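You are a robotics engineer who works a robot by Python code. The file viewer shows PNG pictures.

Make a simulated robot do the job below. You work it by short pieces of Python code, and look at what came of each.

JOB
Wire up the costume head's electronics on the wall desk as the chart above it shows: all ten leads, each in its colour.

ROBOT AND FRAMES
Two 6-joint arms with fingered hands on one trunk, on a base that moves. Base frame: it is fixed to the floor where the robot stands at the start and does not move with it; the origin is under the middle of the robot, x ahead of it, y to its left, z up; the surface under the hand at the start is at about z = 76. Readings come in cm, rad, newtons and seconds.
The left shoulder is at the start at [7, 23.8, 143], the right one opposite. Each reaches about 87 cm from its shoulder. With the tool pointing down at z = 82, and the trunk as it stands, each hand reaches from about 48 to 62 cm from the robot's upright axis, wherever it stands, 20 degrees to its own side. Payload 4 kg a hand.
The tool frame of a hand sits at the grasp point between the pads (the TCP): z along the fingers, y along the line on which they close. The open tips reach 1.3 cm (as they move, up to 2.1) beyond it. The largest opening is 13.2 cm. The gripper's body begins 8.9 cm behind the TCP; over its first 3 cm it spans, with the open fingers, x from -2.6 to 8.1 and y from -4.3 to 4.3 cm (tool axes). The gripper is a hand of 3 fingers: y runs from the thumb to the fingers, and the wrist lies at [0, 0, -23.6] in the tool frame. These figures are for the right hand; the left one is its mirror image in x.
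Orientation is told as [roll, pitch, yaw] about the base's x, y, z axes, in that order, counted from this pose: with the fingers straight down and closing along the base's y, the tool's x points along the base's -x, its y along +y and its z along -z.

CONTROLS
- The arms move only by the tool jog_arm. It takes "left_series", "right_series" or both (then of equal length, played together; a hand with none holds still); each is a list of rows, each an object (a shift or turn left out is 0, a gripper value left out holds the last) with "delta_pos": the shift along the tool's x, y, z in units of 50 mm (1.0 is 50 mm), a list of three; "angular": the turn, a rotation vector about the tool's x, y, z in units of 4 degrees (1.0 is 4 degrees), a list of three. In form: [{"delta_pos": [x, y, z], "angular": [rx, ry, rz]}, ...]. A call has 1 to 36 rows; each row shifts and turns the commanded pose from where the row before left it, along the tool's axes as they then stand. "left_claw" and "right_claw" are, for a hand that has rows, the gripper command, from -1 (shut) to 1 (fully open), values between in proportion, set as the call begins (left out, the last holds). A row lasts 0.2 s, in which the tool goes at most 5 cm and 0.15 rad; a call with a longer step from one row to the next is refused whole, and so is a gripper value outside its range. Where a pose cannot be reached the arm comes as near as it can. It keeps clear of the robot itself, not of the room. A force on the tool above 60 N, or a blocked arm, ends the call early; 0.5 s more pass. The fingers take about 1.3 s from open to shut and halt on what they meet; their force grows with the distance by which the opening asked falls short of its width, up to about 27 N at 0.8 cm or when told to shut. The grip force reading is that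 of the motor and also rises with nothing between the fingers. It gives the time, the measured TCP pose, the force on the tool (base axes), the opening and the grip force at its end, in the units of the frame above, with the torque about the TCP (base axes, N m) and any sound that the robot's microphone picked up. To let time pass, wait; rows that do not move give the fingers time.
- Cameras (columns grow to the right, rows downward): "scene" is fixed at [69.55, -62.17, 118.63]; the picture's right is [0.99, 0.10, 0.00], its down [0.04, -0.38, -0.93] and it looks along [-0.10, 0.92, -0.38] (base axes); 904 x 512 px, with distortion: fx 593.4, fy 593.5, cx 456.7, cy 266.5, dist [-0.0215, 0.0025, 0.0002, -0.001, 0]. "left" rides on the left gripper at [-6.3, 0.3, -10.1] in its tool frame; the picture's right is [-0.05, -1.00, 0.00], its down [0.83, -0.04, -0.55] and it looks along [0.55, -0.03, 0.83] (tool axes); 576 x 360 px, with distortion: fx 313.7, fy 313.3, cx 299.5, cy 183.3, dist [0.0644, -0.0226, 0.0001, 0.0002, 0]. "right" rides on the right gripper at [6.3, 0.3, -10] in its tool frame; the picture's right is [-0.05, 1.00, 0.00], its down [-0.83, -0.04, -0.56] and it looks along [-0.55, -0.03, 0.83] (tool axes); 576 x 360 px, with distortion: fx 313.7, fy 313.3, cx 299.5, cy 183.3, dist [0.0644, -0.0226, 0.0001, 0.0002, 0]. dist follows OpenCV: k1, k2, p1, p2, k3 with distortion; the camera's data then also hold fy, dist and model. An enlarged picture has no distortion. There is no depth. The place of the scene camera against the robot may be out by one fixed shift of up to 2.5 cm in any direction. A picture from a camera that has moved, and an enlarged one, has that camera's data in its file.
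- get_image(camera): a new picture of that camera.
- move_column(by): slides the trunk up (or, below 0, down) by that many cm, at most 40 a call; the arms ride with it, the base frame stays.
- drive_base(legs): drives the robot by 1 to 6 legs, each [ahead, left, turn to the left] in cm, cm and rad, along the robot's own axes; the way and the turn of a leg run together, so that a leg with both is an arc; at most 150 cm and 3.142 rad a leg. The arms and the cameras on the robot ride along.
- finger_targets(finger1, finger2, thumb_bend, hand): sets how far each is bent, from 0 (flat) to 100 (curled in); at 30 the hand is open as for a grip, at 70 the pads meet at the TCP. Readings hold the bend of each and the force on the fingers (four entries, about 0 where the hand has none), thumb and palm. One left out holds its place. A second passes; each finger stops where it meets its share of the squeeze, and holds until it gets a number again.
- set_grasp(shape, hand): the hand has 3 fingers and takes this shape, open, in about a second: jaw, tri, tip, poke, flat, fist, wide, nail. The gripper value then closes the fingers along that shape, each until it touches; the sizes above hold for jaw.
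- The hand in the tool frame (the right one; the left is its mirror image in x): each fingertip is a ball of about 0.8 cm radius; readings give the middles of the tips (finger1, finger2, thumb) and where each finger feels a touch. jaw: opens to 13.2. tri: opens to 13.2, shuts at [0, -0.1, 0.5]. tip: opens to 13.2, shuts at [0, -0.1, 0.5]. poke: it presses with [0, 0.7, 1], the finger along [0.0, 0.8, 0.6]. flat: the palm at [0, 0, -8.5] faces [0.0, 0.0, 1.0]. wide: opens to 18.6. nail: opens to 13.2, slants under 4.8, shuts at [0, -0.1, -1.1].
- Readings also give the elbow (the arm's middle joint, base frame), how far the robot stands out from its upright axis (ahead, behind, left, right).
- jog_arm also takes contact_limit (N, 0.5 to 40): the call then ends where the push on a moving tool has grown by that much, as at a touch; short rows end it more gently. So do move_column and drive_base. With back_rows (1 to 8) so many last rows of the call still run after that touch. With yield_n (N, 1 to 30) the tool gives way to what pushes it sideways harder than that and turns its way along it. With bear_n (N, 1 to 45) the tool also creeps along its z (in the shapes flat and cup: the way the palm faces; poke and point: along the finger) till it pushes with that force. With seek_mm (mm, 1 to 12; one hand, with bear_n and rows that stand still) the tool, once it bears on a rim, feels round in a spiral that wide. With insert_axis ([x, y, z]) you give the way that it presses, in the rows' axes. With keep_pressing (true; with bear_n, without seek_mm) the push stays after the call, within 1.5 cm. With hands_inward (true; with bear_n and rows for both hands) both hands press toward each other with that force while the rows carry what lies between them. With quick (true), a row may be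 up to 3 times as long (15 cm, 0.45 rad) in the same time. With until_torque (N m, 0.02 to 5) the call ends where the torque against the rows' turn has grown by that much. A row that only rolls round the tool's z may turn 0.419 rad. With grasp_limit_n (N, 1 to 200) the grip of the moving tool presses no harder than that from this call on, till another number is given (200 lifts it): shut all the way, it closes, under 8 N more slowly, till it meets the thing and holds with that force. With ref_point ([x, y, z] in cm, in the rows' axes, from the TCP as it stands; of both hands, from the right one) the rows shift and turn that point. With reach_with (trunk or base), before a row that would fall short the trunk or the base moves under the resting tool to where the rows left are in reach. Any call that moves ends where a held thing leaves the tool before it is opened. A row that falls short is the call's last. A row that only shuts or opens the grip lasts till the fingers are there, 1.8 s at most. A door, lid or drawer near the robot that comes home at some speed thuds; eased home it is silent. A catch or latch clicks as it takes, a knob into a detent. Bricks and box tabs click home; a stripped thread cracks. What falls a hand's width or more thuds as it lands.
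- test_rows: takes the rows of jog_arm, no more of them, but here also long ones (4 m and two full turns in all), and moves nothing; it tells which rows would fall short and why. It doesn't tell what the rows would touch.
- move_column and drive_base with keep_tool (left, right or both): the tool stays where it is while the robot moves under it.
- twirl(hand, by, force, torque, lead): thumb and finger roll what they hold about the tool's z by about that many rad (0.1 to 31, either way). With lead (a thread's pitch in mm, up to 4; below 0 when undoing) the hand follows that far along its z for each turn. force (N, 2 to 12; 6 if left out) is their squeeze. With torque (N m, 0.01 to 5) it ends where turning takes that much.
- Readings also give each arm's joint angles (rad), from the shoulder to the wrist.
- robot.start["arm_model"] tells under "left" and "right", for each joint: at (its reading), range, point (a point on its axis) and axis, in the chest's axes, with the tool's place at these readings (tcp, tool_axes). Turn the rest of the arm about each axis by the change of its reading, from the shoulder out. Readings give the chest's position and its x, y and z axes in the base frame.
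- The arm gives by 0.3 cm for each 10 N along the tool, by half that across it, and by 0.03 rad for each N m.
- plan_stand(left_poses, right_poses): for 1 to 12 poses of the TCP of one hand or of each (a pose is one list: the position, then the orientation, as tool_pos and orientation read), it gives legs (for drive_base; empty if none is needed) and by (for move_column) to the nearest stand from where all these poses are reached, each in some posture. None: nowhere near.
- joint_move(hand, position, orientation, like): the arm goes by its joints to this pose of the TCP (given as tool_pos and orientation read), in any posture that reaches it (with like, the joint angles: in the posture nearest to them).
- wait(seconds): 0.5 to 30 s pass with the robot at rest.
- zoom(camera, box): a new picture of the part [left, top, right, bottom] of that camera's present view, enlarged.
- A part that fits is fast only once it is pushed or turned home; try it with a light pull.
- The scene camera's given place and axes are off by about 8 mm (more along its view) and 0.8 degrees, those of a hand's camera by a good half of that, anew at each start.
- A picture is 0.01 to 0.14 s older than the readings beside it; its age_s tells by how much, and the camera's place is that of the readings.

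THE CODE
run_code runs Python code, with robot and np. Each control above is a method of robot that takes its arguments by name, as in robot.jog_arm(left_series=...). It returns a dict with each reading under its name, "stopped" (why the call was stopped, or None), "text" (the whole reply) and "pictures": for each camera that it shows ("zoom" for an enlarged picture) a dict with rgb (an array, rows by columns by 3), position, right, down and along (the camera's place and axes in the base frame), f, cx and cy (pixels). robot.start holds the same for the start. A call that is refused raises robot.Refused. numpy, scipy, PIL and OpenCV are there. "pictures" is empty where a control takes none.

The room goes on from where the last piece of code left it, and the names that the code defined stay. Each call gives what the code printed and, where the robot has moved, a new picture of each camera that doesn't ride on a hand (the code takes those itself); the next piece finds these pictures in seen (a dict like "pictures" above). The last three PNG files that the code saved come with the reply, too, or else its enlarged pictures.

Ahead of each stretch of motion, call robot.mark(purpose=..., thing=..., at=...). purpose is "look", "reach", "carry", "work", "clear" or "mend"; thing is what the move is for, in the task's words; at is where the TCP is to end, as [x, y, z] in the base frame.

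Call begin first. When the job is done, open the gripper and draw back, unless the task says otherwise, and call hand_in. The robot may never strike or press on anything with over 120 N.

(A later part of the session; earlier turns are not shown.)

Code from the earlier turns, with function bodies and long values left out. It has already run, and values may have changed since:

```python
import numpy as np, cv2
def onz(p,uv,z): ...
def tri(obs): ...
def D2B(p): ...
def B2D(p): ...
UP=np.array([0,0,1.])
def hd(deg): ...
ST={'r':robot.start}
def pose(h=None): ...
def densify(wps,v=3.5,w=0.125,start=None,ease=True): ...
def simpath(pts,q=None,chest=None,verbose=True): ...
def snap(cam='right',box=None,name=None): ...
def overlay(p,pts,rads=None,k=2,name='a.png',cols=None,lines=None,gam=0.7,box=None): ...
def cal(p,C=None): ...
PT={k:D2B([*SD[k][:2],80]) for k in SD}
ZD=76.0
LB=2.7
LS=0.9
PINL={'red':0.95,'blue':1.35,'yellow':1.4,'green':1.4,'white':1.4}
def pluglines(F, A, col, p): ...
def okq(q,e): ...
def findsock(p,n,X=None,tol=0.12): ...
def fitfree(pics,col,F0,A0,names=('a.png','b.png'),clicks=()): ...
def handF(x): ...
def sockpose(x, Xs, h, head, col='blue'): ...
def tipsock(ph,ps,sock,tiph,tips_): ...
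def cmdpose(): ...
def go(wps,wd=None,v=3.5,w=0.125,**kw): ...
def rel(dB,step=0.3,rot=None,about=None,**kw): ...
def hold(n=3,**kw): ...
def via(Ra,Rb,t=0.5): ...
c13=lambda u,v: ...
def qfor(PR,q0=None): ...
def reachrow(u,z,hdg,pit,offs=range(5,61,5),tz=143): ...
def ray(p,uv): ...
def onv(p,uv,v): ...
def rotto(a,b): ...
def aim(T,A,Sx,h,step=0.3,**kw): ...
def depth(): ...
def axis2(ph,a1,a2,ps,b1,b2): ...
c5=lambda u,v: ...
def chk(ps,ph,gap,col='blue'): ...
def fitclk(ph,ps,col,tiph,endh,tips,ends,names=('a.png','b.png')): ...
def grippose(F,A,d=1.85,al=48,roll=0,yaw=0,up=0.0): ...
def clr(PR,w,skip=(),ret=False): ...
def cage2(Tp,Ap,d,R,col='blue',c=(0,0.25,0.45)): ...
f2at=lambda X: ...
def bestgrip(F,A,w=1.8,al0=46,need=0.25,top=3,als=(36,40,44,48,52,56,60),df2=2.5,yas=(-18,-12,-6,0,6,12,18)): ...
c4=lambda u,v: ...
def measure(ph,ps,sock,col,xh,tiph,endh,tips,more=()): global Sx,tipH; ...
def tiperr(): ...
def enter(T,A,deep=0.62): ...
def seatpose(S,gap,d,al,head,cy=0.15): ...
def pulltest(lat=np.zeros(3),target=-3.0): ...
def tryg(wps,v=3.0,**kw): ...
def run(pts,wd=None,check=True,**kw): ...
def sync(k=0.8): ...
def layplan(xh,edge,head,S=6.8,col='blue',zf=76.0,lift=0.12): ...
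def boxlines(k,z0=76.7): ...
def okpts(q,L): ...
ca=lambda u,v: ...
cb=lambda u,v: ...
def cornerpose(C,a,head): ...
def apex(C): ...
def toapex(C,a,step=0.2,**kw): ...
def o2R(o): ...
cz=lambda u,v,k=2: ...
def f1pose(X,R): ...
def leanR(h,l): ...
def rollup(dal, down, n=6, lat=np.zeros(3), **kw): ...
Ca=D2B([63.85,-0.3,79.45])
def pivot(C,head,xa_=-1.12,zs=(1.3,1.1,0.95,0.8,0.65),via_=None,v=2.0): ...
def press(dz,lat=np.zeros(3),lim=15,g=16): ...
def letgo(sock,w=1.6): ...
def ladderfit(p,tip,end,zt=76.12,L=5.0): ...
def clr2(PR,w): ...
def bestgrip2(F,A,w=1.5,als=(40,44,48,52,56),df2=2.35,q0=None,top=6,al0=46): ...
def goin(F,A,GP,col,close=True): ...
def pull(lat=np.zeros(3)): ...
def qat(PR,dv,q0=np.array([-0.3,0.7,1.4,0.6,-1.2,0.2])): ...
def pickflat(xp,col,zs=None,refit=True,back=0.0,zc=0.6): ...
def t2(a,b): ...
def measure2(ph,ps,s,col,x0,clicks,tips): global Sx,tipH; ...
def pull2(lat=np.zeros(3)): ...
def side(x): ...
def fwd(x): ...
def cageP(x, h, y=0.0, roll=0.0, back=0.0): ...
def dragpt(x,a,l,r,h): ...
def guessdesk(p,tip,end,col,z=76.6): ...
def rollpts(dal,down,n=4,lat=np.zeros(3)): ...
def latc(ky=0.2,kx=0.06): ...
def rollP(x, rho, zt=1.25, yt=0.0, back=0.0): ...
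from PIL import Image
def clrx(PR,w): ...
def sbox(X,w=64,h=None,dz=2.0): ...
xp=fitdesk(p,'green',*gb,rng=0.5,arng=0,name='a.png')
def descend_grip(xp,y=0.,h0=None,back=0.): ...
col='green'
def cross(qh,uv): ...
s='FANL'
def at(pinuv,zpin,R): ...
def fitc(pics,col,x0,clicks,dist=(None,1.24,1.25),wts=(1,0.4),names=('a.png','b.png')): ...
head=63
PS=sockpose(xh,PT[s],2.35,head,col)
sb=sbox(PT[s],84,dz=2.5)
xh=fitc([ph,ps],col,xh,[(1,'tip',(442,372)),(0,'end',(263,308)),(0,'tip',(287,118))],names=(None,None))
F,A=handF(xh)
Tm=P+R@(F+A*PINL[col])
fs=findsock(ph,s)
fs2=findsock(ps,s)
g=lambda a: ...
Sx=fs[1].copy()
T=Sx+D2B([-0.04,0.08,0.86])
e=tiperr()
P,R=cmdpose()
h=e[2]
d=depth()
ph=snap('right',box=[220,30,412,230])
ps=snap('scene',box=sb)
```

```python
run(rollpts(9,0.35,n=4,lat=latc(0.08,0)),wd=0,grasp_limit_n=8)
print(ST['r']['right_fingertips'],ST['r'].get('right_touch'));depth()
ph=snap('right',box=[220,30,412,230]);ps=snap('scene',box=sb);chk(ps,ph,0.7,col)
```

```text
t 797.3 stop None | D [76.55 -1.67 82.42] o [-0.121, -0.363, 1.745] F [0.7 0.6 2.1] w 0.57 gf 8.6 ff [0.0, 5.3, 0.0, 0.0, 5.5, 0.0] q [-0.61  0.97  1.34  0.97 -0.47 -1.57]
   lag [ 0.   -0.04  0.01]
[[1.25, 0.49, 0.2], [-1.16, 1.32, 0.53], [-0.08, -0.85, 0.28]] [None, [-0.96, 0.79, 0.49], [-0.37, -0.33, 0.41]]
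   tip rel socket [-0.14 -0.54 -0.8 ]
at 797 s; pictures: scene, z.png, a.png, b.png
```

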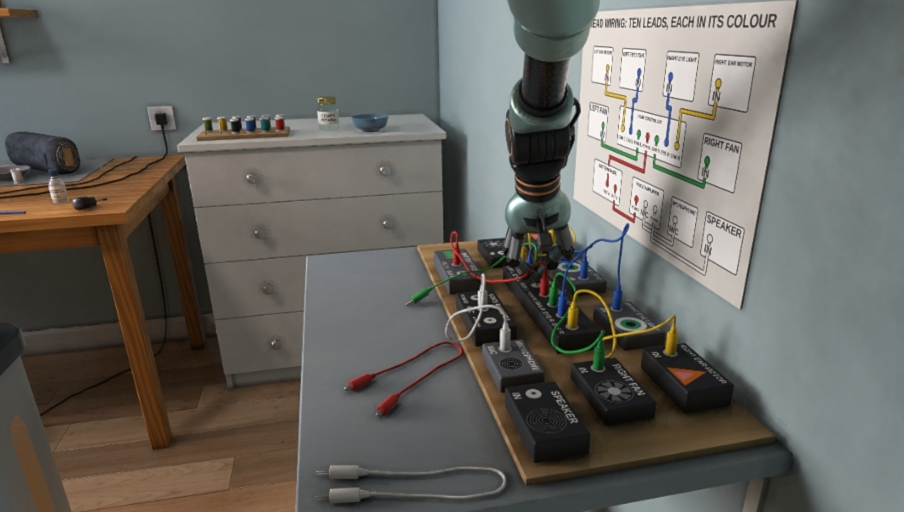

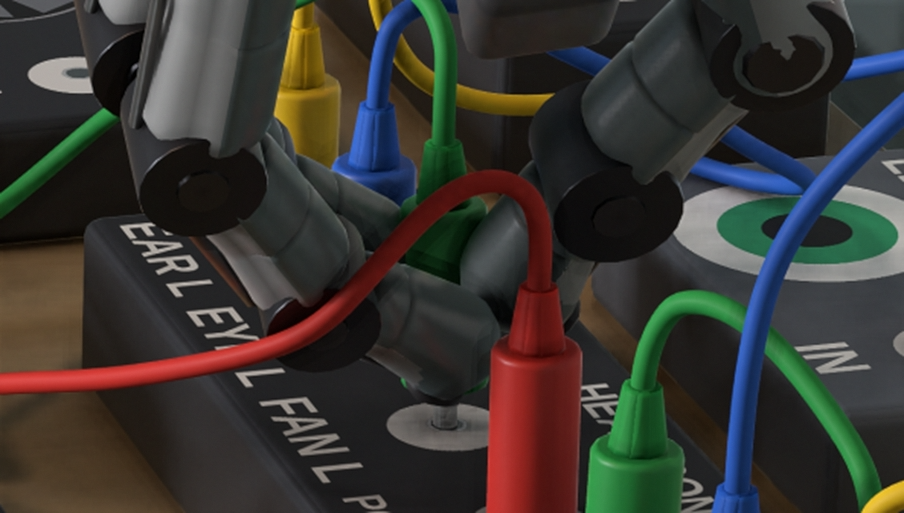

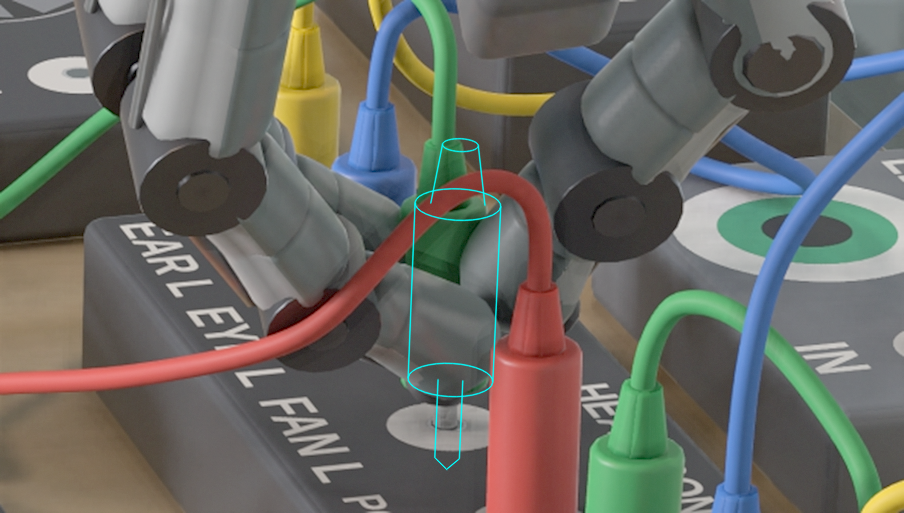

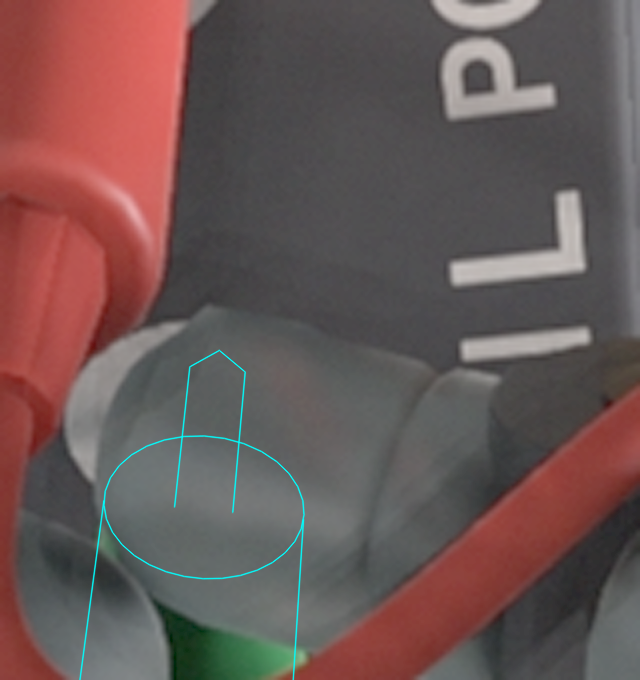

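```python
r=press(1.25,lat=latc(0.27,0),lim=16)
ph=snap('right',box=[220,30,412,230]);ps=snap('scene',box=sb);chk(ps,ph,0,col)
```

```text
t 799.6 stop None | D [76.66 -1.57 81.65] o [-0.122, -0.367, 1.745] F [ 0.1 -0.3 10. ] w 0.69 gf 15.6 ff [0.1, 12.8, 0.0, 0.1, 15.3, 0.0] q [-0.57  0.93  1.29  1.   -0.47 -1.64]
   lag [-0.16  0.11  0.49]
[[1.25, 0.29, 0.13], [-1.13, 1.33, 0.39], [0.0, -0.67, 0.16]] [None, [-0.99, 0.77, 0.37], [-0.34, -0.25, 0.27]] [1.37631609 1.86631609 1.90631609]
at 800 s; pictures: scene, z.png, a.png, b.png
```

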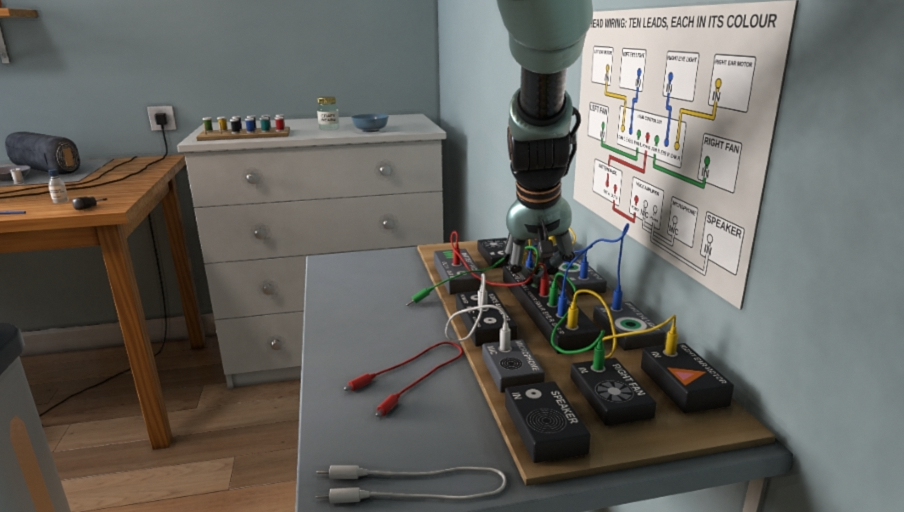

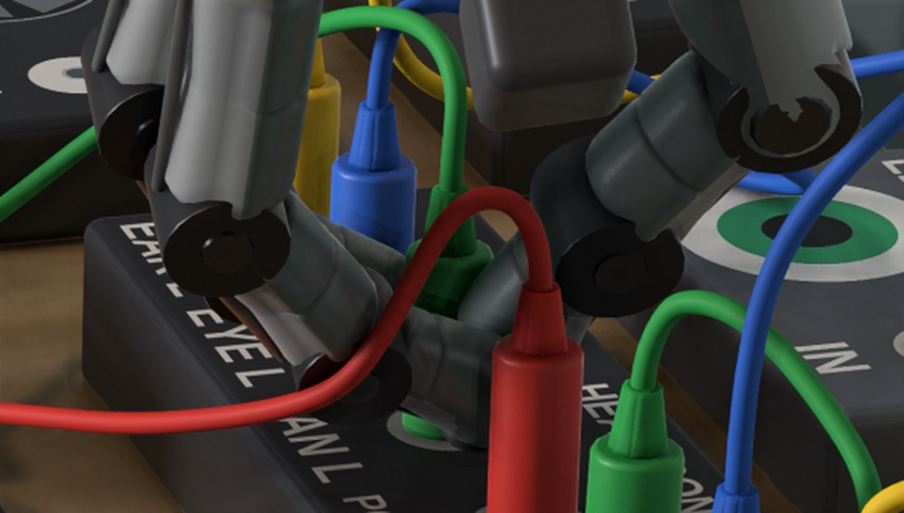

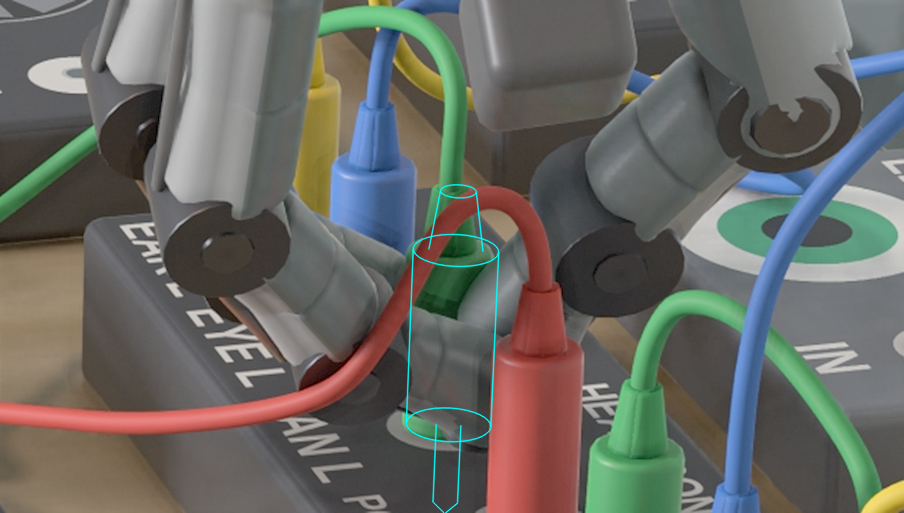

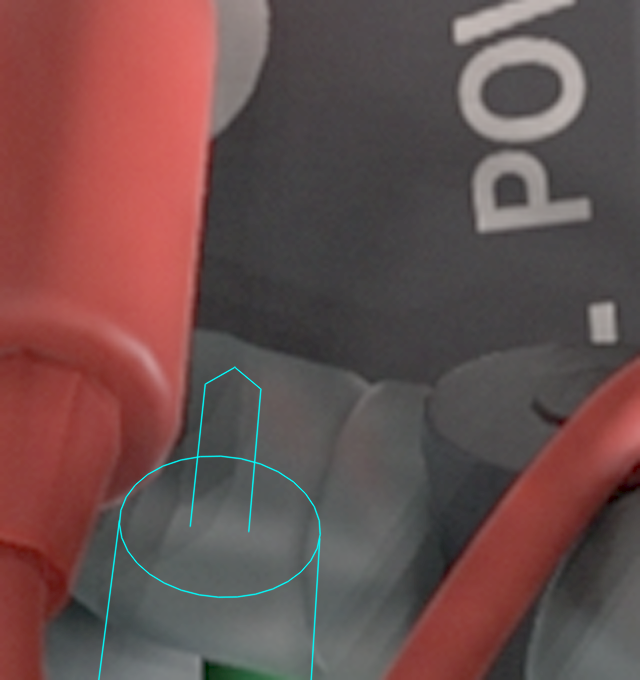

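```python
z0=pose()[0][2]
rel(-UP*0.22+latc(0.04,0),step=0.12,contact_limit=6);print('sank',z0-pose()[0][2],ST['r']['right_fingertips'])
ps=snap('scene',box=sb,name='c.png')
robot.mark(purpose='work',thing='green plug in FAN L: light pull test',at=pose()[0].round(1).tolist())
fz=pull2(-latc(0.12,0));print(fz,ST['r']['right_fingertips'],ST['r'].get('right_touch'))
ph=snap('right',box=[220,30,412,230]);ps2=snap('scene',box=sb)
q=cal(ps);overlay(q,[],lines=pluglines(Sx,-UP,col,q),name='a.png',k=1.0,gam=0.55)
q=cal(ps2);overlay(q,[],lines=pluglines(Sx,-UP,col,q),name='b.png',k=1.0,gam=0.55)
pg=snap('scene',box=[380,255,480,320],name='c.png')
```

```text
t 800.9 stop stopped in row 2 (right hand): the force on the tool changed by as much as was asked; the commanded pose now lies on the row's line, as far along as the tool got | D [76.76 -1.6  81.67] o [-0.12, -0.365, 1.743] F [-2.1 -1.8  6.3] w 0.69 gf 16.1 ff [0.0, 12.4, 0.0, 0.0, 13.9, 0.0] q [-0.57  0.94  1.29  1.   -0.48 -1.64]
sank -0.01999999999999602 [[1.25, 0.29, 0.13], [-1.17, 1.27, 0.56], [0.04, -0.54, 0.1]]
t 801.8 stop None | D [76.67 -1.7  81.75] o [-0.12, -0.361, 1.742] F [ 0.3 -1.7  2.6] w 0.35 gf 9.3 ff [0.0, 7.9, 0.1, 0.0, 10.2, 0.0] q [-0.58  0.94  1.31  0.98 -0.48 -1.61]
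   lag [ 0.02 -0.13 -0.28]
t 802.5 stop None | D [76.51 -1.77 81.91] o [-0.118, -0.362, 1.74] F [ 0.2 -1.3  0.1] w 0.39 gf 3.9 ff [0.0, 5.3, 0.0, 0.1, 6.6, 0.1] q [-0.59  0.95  1.32  0.98 -0.48 -1.6 ]
   lag [-0.14 -0.19 -0.36]
t 803.2 stop None | D [76.56 -1.76 81.99] o [-0.118, -0.36, 1.74] F [-0.  -1.7 -4.5] w 0.17 gf 9.3 ff [0.1, 5.5, 0.0, 0.0, 7.1, 0.1] q [-0.6   0.95  1.32  0.98 -0.48 -1.6 ]
   lag [-0.   -0.07 -0.22]
-4.5 [[1.22, 0.41, 0.27], [-1.24, 1.28, 0.61], [-0.04, -0.79, 0.38]] [None, [-0.88, 0.81, 0.59], [-0.33, -0.31, 0.56]]
at 803 s; pictures: scene, a.png, b.png, c.png
```

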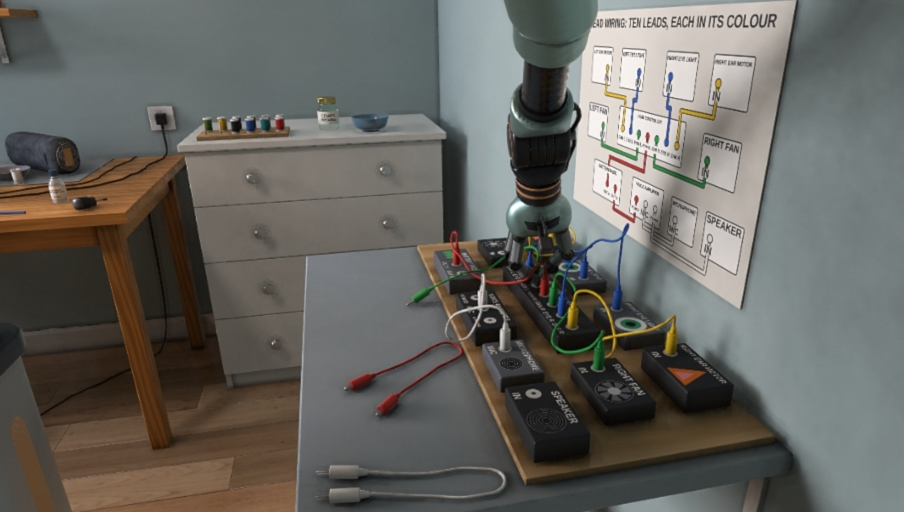

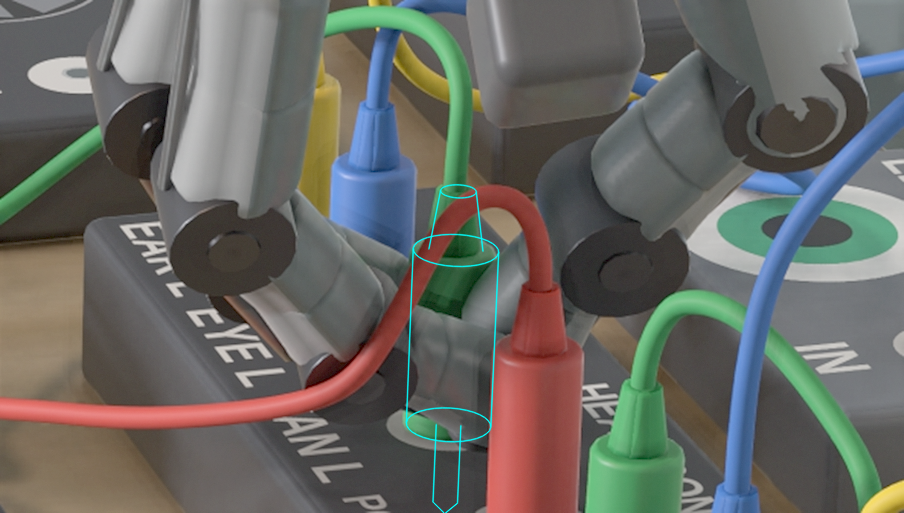

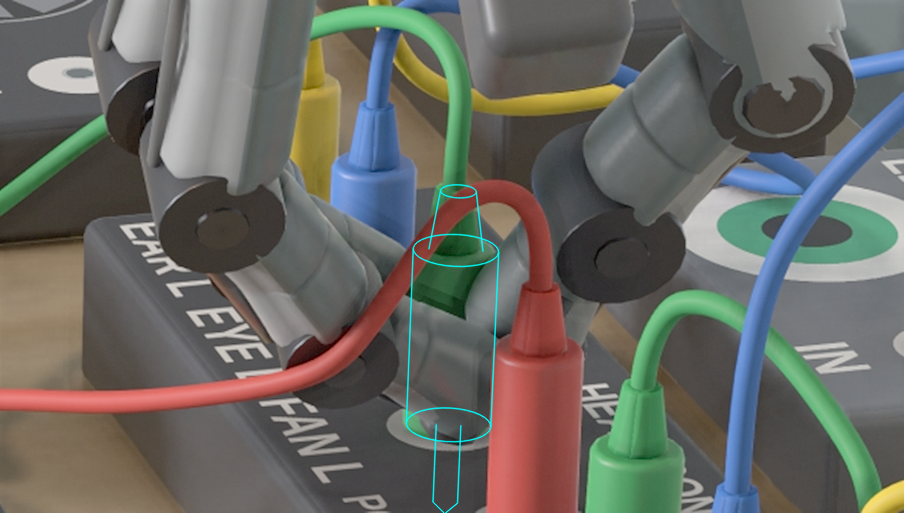

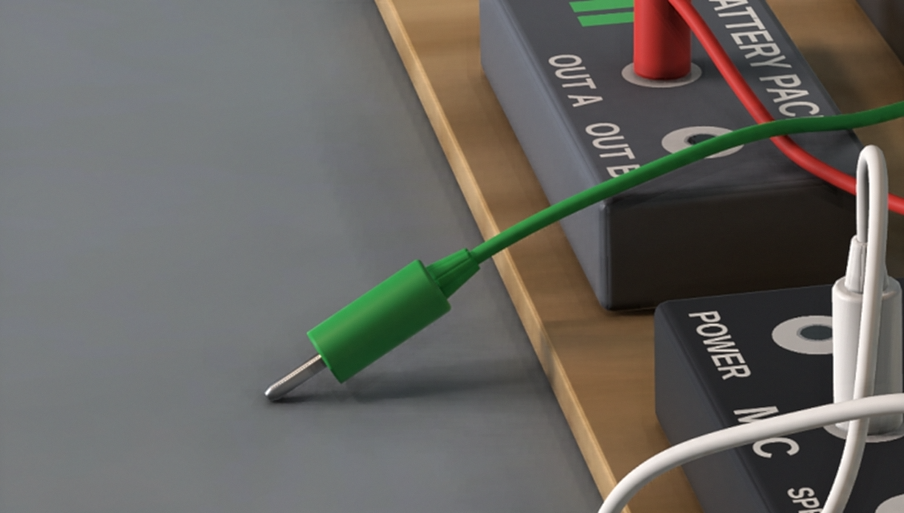

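```python
q=cal(pg);Tp=B2D(onz(q,(267,396),ZD+0.17)[0]);print(Tp)
# tail: on the ray, 5.0 cm from tip
o,dv=ray(q,(475,258)) if False else (None,None)
for z in (77.5,78,78.3,78.6,79,79.3):
    E=B2D(onz(q,(475,258),z)[0]);d=Tp-E;print(z,E.round(2),np.linalg.norm(d).round(2),np.degrees(np.arctan2(d[1],d[0])).round(0),np.degrees(np.arcsin(-d[2]/np.linalg.norm(d))).round(0))
print(LB,LS,PINL)
```

```text
[56.98023931  4.23658514 76.17      ]
77.5 [61.74  6.9  77.5 ] 5.61 -151.0 14.0
78 [61.54  5.79 78.  ] 5.16 -161.0 21.0
78.3 [61.43  5.13 78.3 ] 5.01 -169.0 25.0
78.6 [61.31  4.47 78.6 ] 4.97 -177.0 29.0
79 [61.15  3.58 79.  ] 5.08 171.0 34.0
79.3 [61.03  2.92 79.3 ] 5.29 162.0 36.0
2.7 0.9 {'red': 0.95, 'blue': 1.4, 'yellow': 1.4, 'green': 1.4, 'white': 1.4}
at 803 s; pictures: none, as the robot has not moved
```

```python
letgo('FANL',w=1.6)
P,R=cmdpose()
go([(P-R[:,2]*2.5,R),(P-R[:,2]*4.2+UP*1.8+hd(0)*0.5,R)],v=1.3,contact_limit=3)
ph=snap('right');Image.fromarray(ph['rgb']).resize((1152,720)).save('a.png');ps=snap('scene',box=[390,210,630,346],name='b.png')
```

```text
t 804.3 stop None | D [76.57 -1.74 82.08] o [-0.119, -0.362, 1.745] F [ 0.2  0.3 -0.3] w 1.73 gf 0.1 ff [0.1, 0.0, 0.0, 0.0, 0.1, 0.0] q [-0.6   0.95  1.32  0.98 -0.48 -1.6 ]
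   lag [ 0.   -0.05  0.02]
t 807.2 stop None | D [76.4  -3.   87.73] o [-0.119, -0.362, 1.745] F [-0.7 -0.2 -0.7] w 1.52 gf 0.0 ff [0.1, 0.1, 0.0, 0.1, 0.0, 0.0] q [-1.    1.35  1.56  0.75 -0.26 -0.88]
   lag [ 0.04  0.11 -0.04]
at 807 s; pictures: scene, a.png, b.png
```

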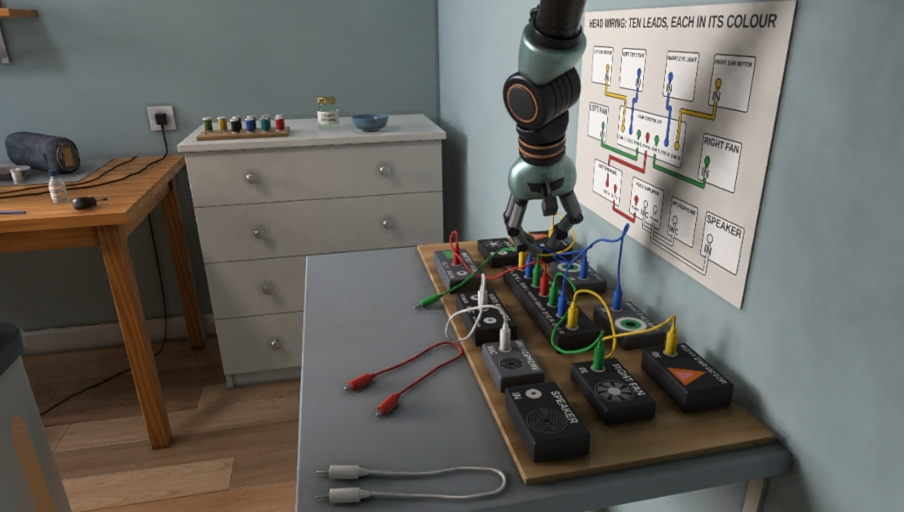

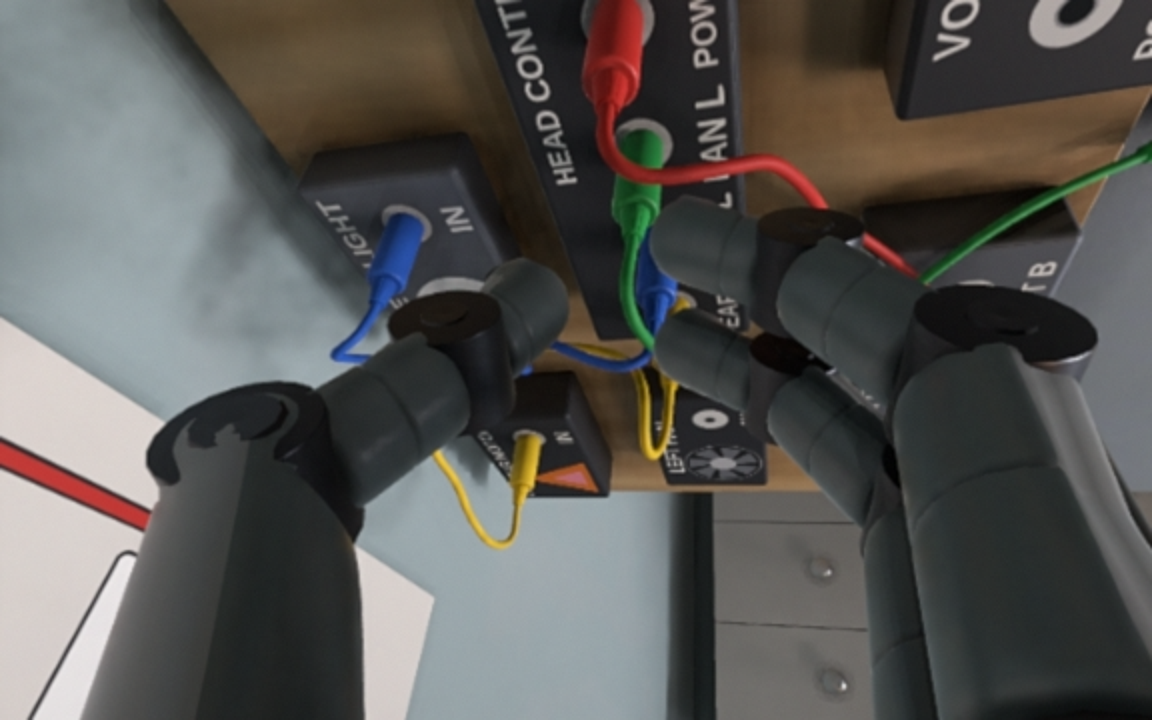

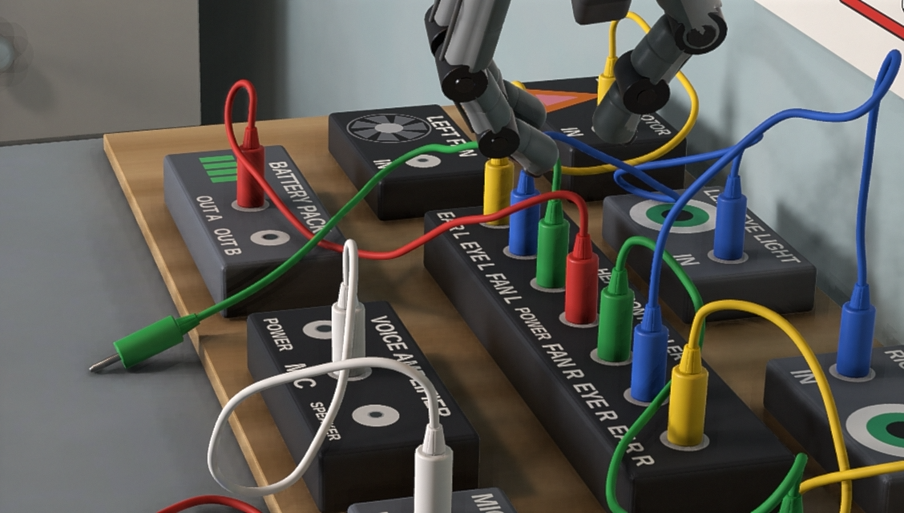

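```python
pg=snap('scene',box=[395,270,485,321],name='a.png')
Image.fromarray(ph['rgb'][30:150,440:576]).resize((816,720),Image.BICUBIC).save('b.png')
```

```text
at 807 s; pictures: a.png, b.png
```

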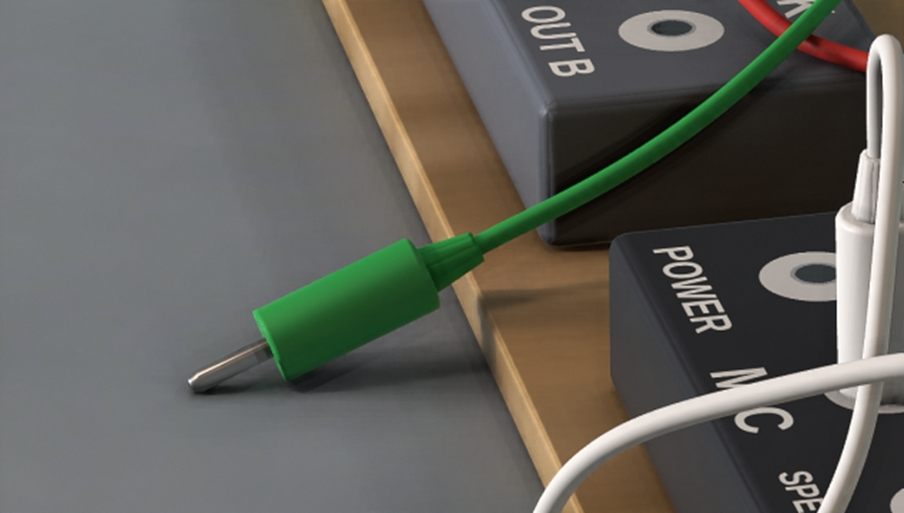

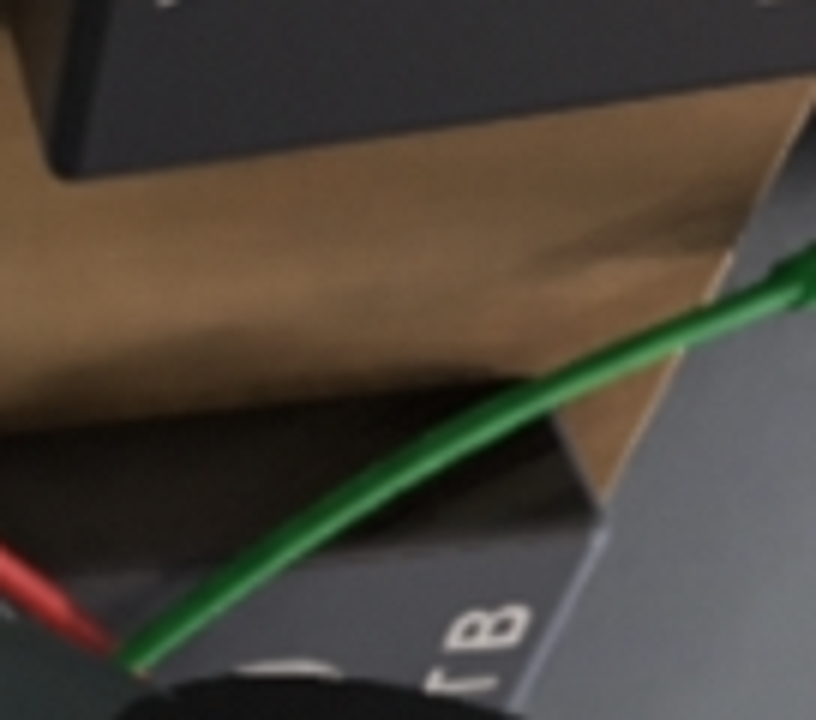

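```python
q=cal(pg);Tp=onz(q,(191,384),ZD+0.17)[0];E,e=tri([(q,(478,247)),(cal(ph),(440+790/6,30+285/6))]);d=Tp-E;L=np.linalg.norm(d);Ag=d/L
print(B2D(Tp),B2D(E),e,L,np.degrees(np.arctan2(B2D(d)[1],B2D(d)[0])),np.degrees(np.arcsin(-Ag[2])))
Fg=0.5*((Tp-Ag*1.4)+(E+Ag*3.6));print(B2D(Fg))
def sqP(F,A,back=0.,zt=0.65,xt=0.,al=90):
    N=UP-A*(UP@A);N/=np.linalg.norm(N);a=np.radians(al);z=A*np.cos(a)-N*np.sin(a);x=A*np.sin(a)+N*np.cos(a);R=np.c_[x,np.cross(z,x),z]
    return F-A*LB/2-R@np.array([xt,-0.03,zt+back]),R
for al in (90,80,70):
  for zt in (0.6,0.75):
    PR=sqP(Fg,Ag,0,zt,0,al);print(al,zt,clr(PR,1.6,ret=True),clrx(PR,1.6),qfor(PR)[1:])
print('vertical ref',clr(cageP(xp,0.95),1.6,ret=True))
```

```text
[57.9465955   2.88454768 76.17      ] [62.58544104  3.336952   77.80254815] [0.03664547240209894, 0.036645472402098395] 4.938498872219975 -174.42983286008436 19.30372713342055
[59.23276298  3.00998141 76.62264071]
90 0.6 (np.float64(-0.1912295641441517), ('f1nail', 'desk')) (np.float64(0.602660302145704), ('f2_0', 'board')) (np.float64(0.0037468193226000176), np.float64(0.773194192611034))
90 0.75 (np.float64(-0.04966264673755916), ('f1nail', 'desk')) (np.float64(0.7123863060854745), ('f2_0', 'board')) (np.float64(0.0037706145139004437), np.float64(0.7740467453011999))
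80 0.6 (np.float64(-0.01653297865453851), ('f1nail', 'desk')) (np.float64(0.463743358432553), ('f2_0', 'board')) (np.float64(0.0018094038550625442), np.float64(0.8192390257533995))
80 0.75 (np.float64(0.13149380162583668), ('f1nail', 'desk')) (np.float64(0.5412959893439), ('f2_0', 'board')) (np.float64(0.0014323876964091595), np.float64(0.8149892787198014))
70 0.6 (np.float64(0.1189660168438394), ('thnail', 'desk')) (np.float64(0.37974078011270307), ('f2_0', 'board')) (np.float64(0.007780458672853678), np.float64(0.8208454582116003))
70 0.75 (np.float64(0.2689549411843302), ('thnail', 'desk')) (np.float64(0.4129989246671173), ('f2_0', 'board')) (np.float64(0.006864055159132795), np.float64(0.8175801763618462))
vertical ref (np.float64(-0.12999999999999828), ('thnail', 'desk'))
at 807 s; pictures: none, as the robot has not moved
```

```python
PH=sqP(Fg,Ag,2.0,0.65,0,86)
robot.mark(purpose='reach',thing='green lead second plug',at=sqP(Fg,Ag,0,0.65,0,86)[0].round(1).tolist())
P,R=cmdpose()
tryg([(D2B([72.5,-1.8,89.3]),via(R,PH[1],0.2)),(D2B([63,2,87.5]),via(R,PH[1],0.8)),(PH[0]-PH[1][:,2]*2.5,PH[1]),PH],v=2.6)
ph=snap('right');ps=snap('scene',box=[395,265,485,316])
Fg2,Ag2=fitfree([ph,ps],col,Fg,Ag)
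```

```text
sim n 14 err 0.61 marg [0.   0.83 0.67 2.31 0.66 2.44] maxdq 0.57 min|q5| 0.29 qend [-0.26  0.43  1.53  0.16 -1.25 -0.06]
min clr (np.float64(2.8153173548665364), ('f2_0', 'bat'))
Traceback (most recent call last):
  File "code403", line 4, in <module>
    tryg([(D2B([72.5,-1.8,89.3]),via(R,PH[1],0.2)),(D2B([63,2,87.5]),via(R,PH[1],0.8)),(PH[0]-PH[1][:,2]*2.5,PH[1]),PH],v=2.6)
    ~~~~^^^^^^^^^^^^^^^^^^^^^^^^^^^^^^^^^^^^^^^^^^^^^^^^^^^^^^^^^^^^^^^^^^^^^^^^^^^^^^^^^^^^^^^^^^^^^^^^^^^^^^^^^^^^^^^^^^^^^^
  File "code147", line 5, in tryg
    if e>0.2 or dq>0.5 or mm.min()<0.02: raise RuntimeError('path')
                                         ^^^^^^^^^^^^^^^^^^^^^^^^^^
RuntimeError: path
at 807 s; pictures: none, as the robot has not moved
```

```python
for fr,z in ((0.45,88.6),(0.6,88.6)):
    wps=[(D2B([73.5,-2.0,z]),via(R,PH[1],fr)),(D2B([63.5,2,87.3]),via(R,PH[1],0.95)),(PH[0]-PH[1][:,2]*2.5,PH[1]),PH]
    pts=densify(wps,2.6,0.125,start=cmdpose());q,e,mm,dq=simpath(pts)
    if e<0.2 and dq<0.4 and mm.min()>0.04: break
tryg(wps,v=2.6)
ph=snap('right');ps=snap('scene',box=[395,265,485,316])
Fg2,Ag2=fitfree([ph,ps],col,Fg,Ag)
```

```text
sim n 15 err 0.00 marg [0.13 0.83 0.72 2.18 0.64 2.27] maxdq 0.22 min|q5| 0.29 qend [-0.26  0.43  1.53  0.16 -1.25 -0.06]
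sim n 15 err 0.00 marg [0.13 0.83 0.72 2.18 0.64 2.27] maxdq 0.22 min|q5| 0.29 qend [-0.26  0.43  1.53  0.16 -1.25 -0.06]
min clr (np.float64(2.852874173048775), ('f2_0', 'bat'))
t 810.9 stop None | D [59.69  3.23 79.36] o [0.0, -0.274, 0.412] F [ 0.6 -1.1  0.8] w 1.52 gf 0.2 ff [0.0, 0.0, 0.0, 0.0, 0.0, 0.1] q [-0.26  0.44  1.53  0.15 -1.25 -0.06]
   lag [-0.11  0.14 -0.26]
in hand [-0.04 -0.15  2.49 85.33  1.99] score [np.float64(0.58), np.float64(0.64)] click 0.0
   tip s 1.14 dist 2.60 [ 0.1   1.71 -1.96]
   tip s -1.31 dist 2.66 [ 0.09  1.89 -1.88]
   tip s -0.18 dist 2.57 [ 0.22 -1.54 -2.05]
front [59.19  3.06 76.57] heading -176.5 down 20.4
at 811 s; pictures: scene, z.png, a.png, b.png
```

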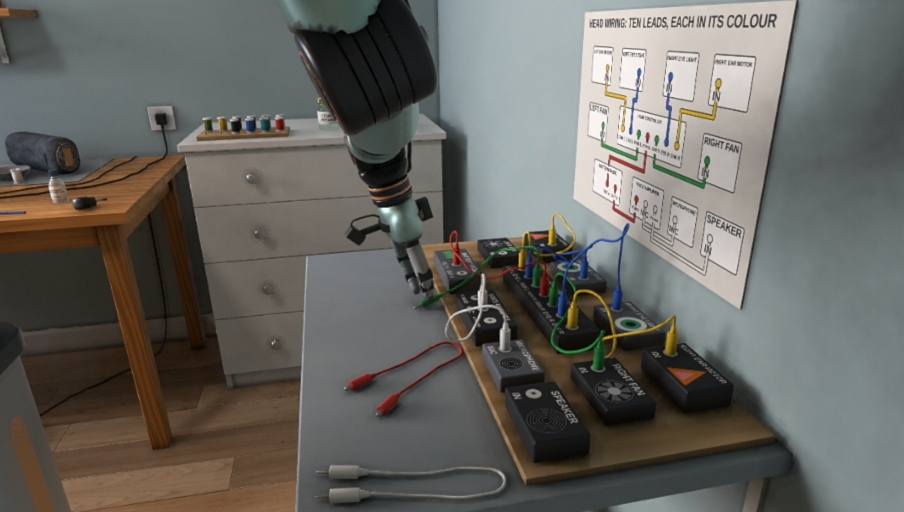

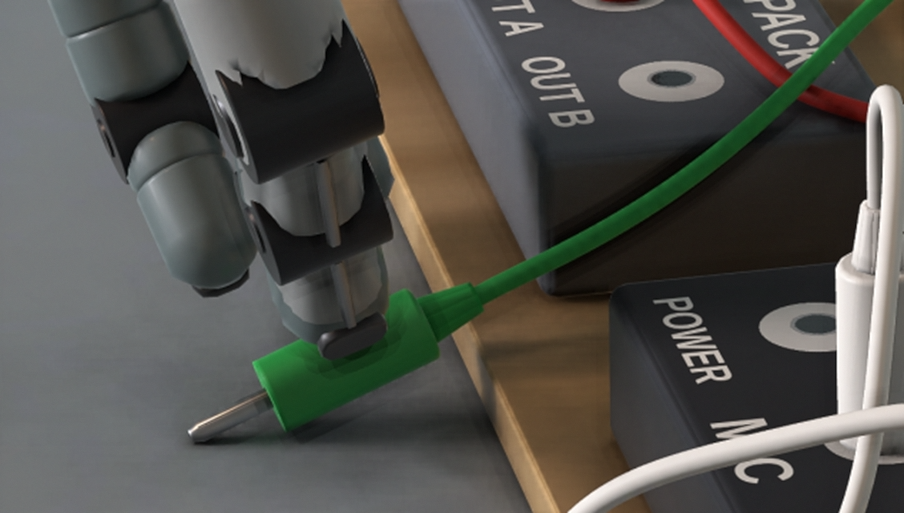

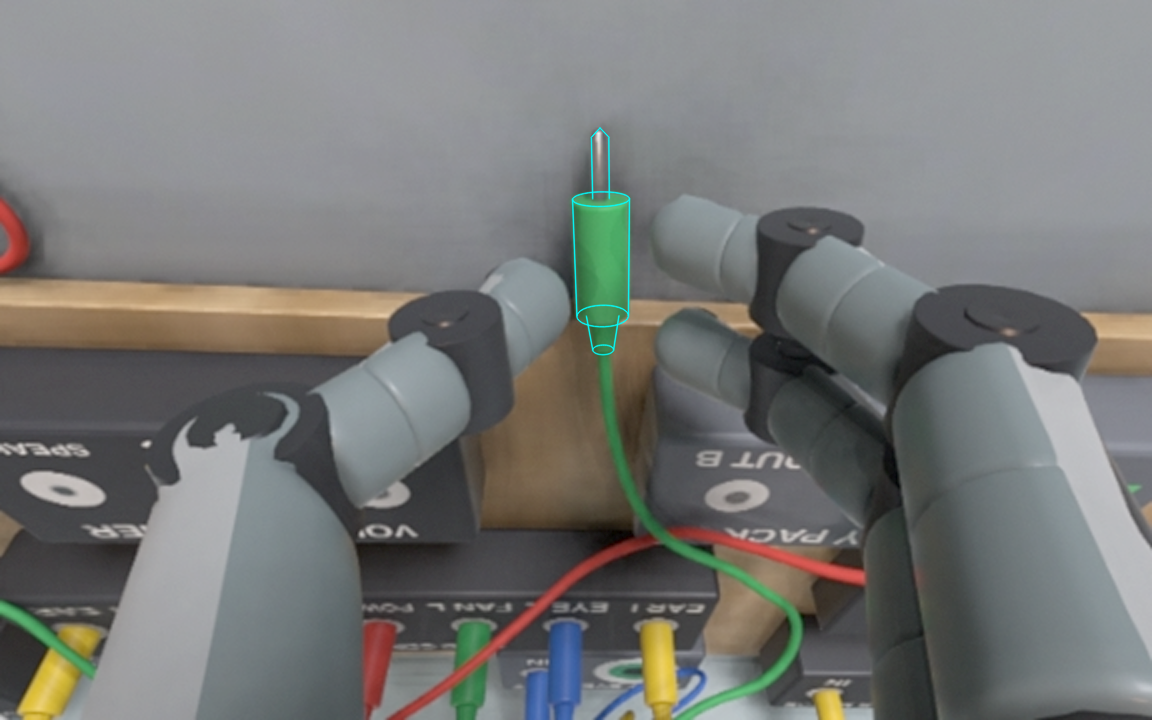

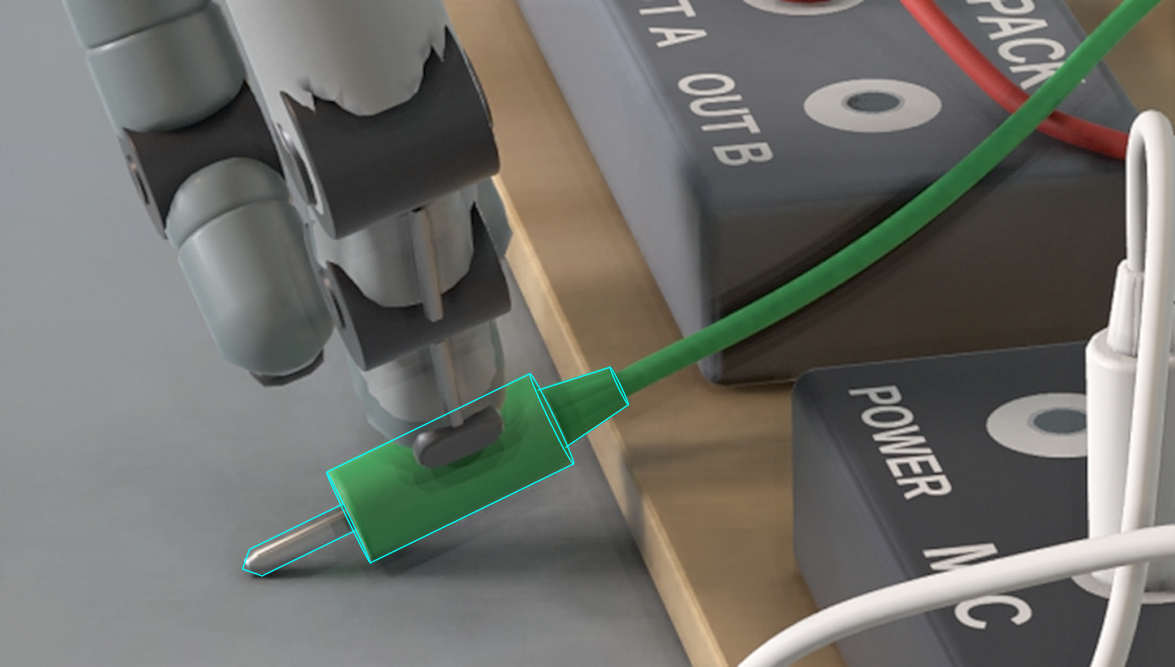

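```python
Fg,Ag=Fg2,Ag2
run([sqP(Fg,Ag,b,0.68,0,87) for b in (1.4,0.95,0.55,0.25,0)],contact_limit=4)
P,R=pose();c=R.T@(Fg-Ag*LB/2-P);print('plug in tool',c.round(2))
if c[2]<0.95 and abs(c[1])<0.3 and abs(c[0])<0.3:
    hold(1,right_claw=-1,grasp_limit_n=5)
    print(ST['r']['right_fingertips'],ST['r'].get('right_touch'))
ph=snap('right',box=[220,30,412,230],name='a.png');ps=snap('scene',box=[395,265,485,316],name='b.png')
```

```text
t 812.4 stop None | D [60.19  3.08 77.86] o [0.002, -0.3, 0.38] F [-0.4 -0.1  2.3] w 1.58 gf 0.0 ff [2.3, 0.1, 0.0, 0.0, 0.0, 0.1] q [-0.23  0.4   1.45  0.1  -1.2  -0.03]
   lag [-0.06 -0.07  0.17]
plug in tool [-0.01  0.03  0.86]
t 813.3 stop None | D [60.2   3.08 77.84] o [0.003, -0.301, 0.378] F [0.2 0.  2.7] w 0.87 gf 5.3 ff [3.7, 2.6, 0.0, 0.0, 4.4, 0.0] q [-0.23  0.4   1.45  0.1  -1.2  -0.03]
[[1.19, 1.35, 0.54], [-1.18, 1.24, 0.49], [-0.05, -1.16, 0.32]] [[1.36, 0.92, 1.07], [-1.08, 0.59, 0.56], [-0.04, -0.57, 0.56]]
at 813 s; pictures: scene, a.png, b.png
```

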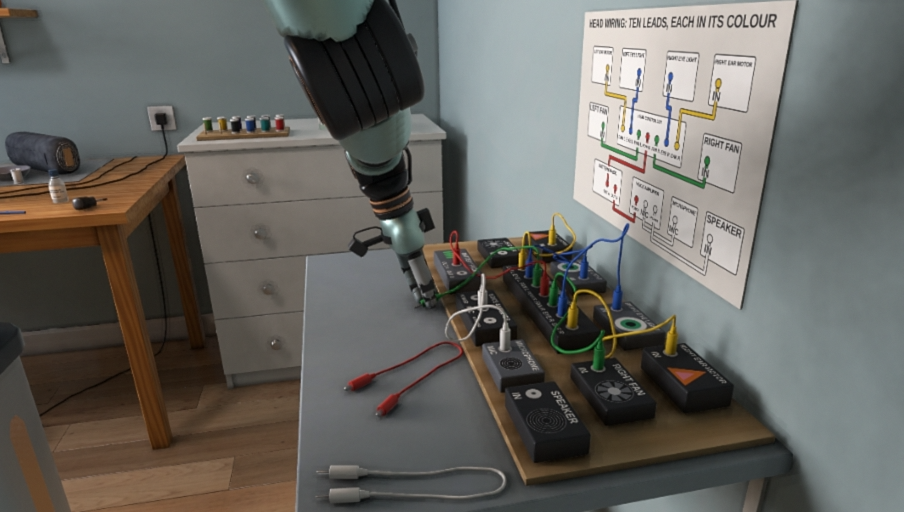

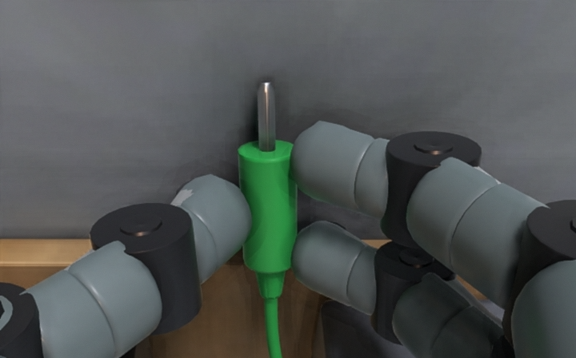

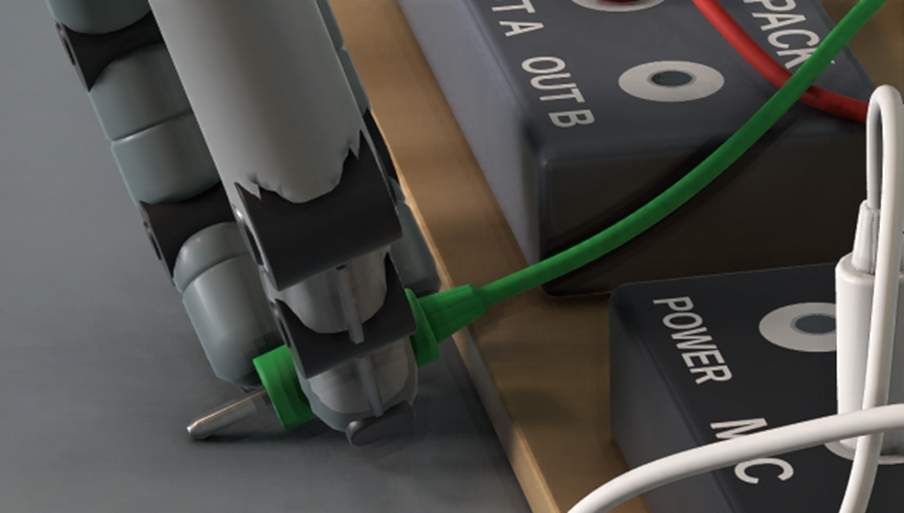

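```python
head=170
PRh=cornerpose(Ca,(-1.05,-0.2,1.7),head)
robot.mark(purpose='carry',thing='green lead second plug',at=PRh[0].round(1).tolist())
P,R=cmdpose()
go([(P+UP*1.0,R),(P+UP*2.8+hd(-50)*0.4,via(R,PRh[1],0.3))],v=1.1)
print(ST['r']['right_fingertips'],ST['r'].get('right_touch'))
tz=[t[2] for t in ST['r']['right_touch'][:2] if t is not None]
if min(ST['r']['right_finger forces'][:2])>0.4 and max(tz)<0.95:
    P,R=cmdpose()
    pivot(Ca,head,xa_=-1.1,zs=(1.25,1.05,0.86,0.7,0.56,0.45),via_=[(PRh[0]+UP*0.8+hd(150)*0.9,via(R,PRh[1],0.9))],v=1.3)
ph=snap('right',box=[220,30,412,230],name='a.png');ps=snap('scene',box=[410,260,510,350],name='b.png')
```

```text
t 815.1 stop None | D [60.69  2.92 80.49] o [0.01, -0.21, 0.302] F [-0.7 -0.1  0.3] w 0.79 gf 3.6 ff [1.2, 1.8, 0.0, 0.1, 3.0, 0.1] q [-0.26  0.51  1.54  0.3  -1.27  0.03]
   lag [0.19 0.07 0.  ]
[[1.19, 1.35, 0.54], [-1.25, 1.22, 0.53], [-0.05, -1.39, 0.43]] [[1.2, 0.54, 0.72], [-1.03, 0.6, 0.68], [-0.01, -0.53, 0.73]]
sim n 5 err 0.01 marg [0.81 0.95 0.94 2.13 0.73 2.89] maxdq 0.15 min|q5| 1.17 qend [-0.34  0.71  1.49  0.73 -1.17  0.09]
min clr (np.float64(1.539765397966746), ('th_0', 'amp'))
t 816.4 stop None | D [62.8   0.15 81.19] o [-0.002, 0.0, 0.142] F [-0.7  0.  -0.7] w 0.79 gf 3.5 ff [1.0, 1.9, 0.0, 0.1, 2.9, 0.0] q [-0.35  0.72  1.5   0.74 -1.17  0.09]
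   lag [-0.    0.06  0.04]
apex [-1.11 -0.26  1.74] [[1.19, 1.35, 0.54], [-1.25, 1.22, 0.53], [-0.05, -1.39, 0.43]]
t 818.1 stop None | D [62.75  0.19 80.05] o [-0.002, -0.002, 0.144] F [-2.3  1.1  1.7] w 0.72 gf 5.0 ff [0.5, 2.3, 0.0, 0.1, 4.4, 0.0] q [-0.32  0.69  1.45  0.72 -1.16  0.05]
   lag [-0.05  0.12  0.16]
apex [-1.17 -0.29  0.6 ] [[1.21, 1.0, 0.35], [-1.21, 1.21, 0.5], [0.0, -1.12, 0.45]] [[0.75, 0.87, 1.31], [-0.88, 0.6, 0.34], [-0.27, -0.54, 0.42]]
at 818 s; pictures: scene, a.png, b.png
```

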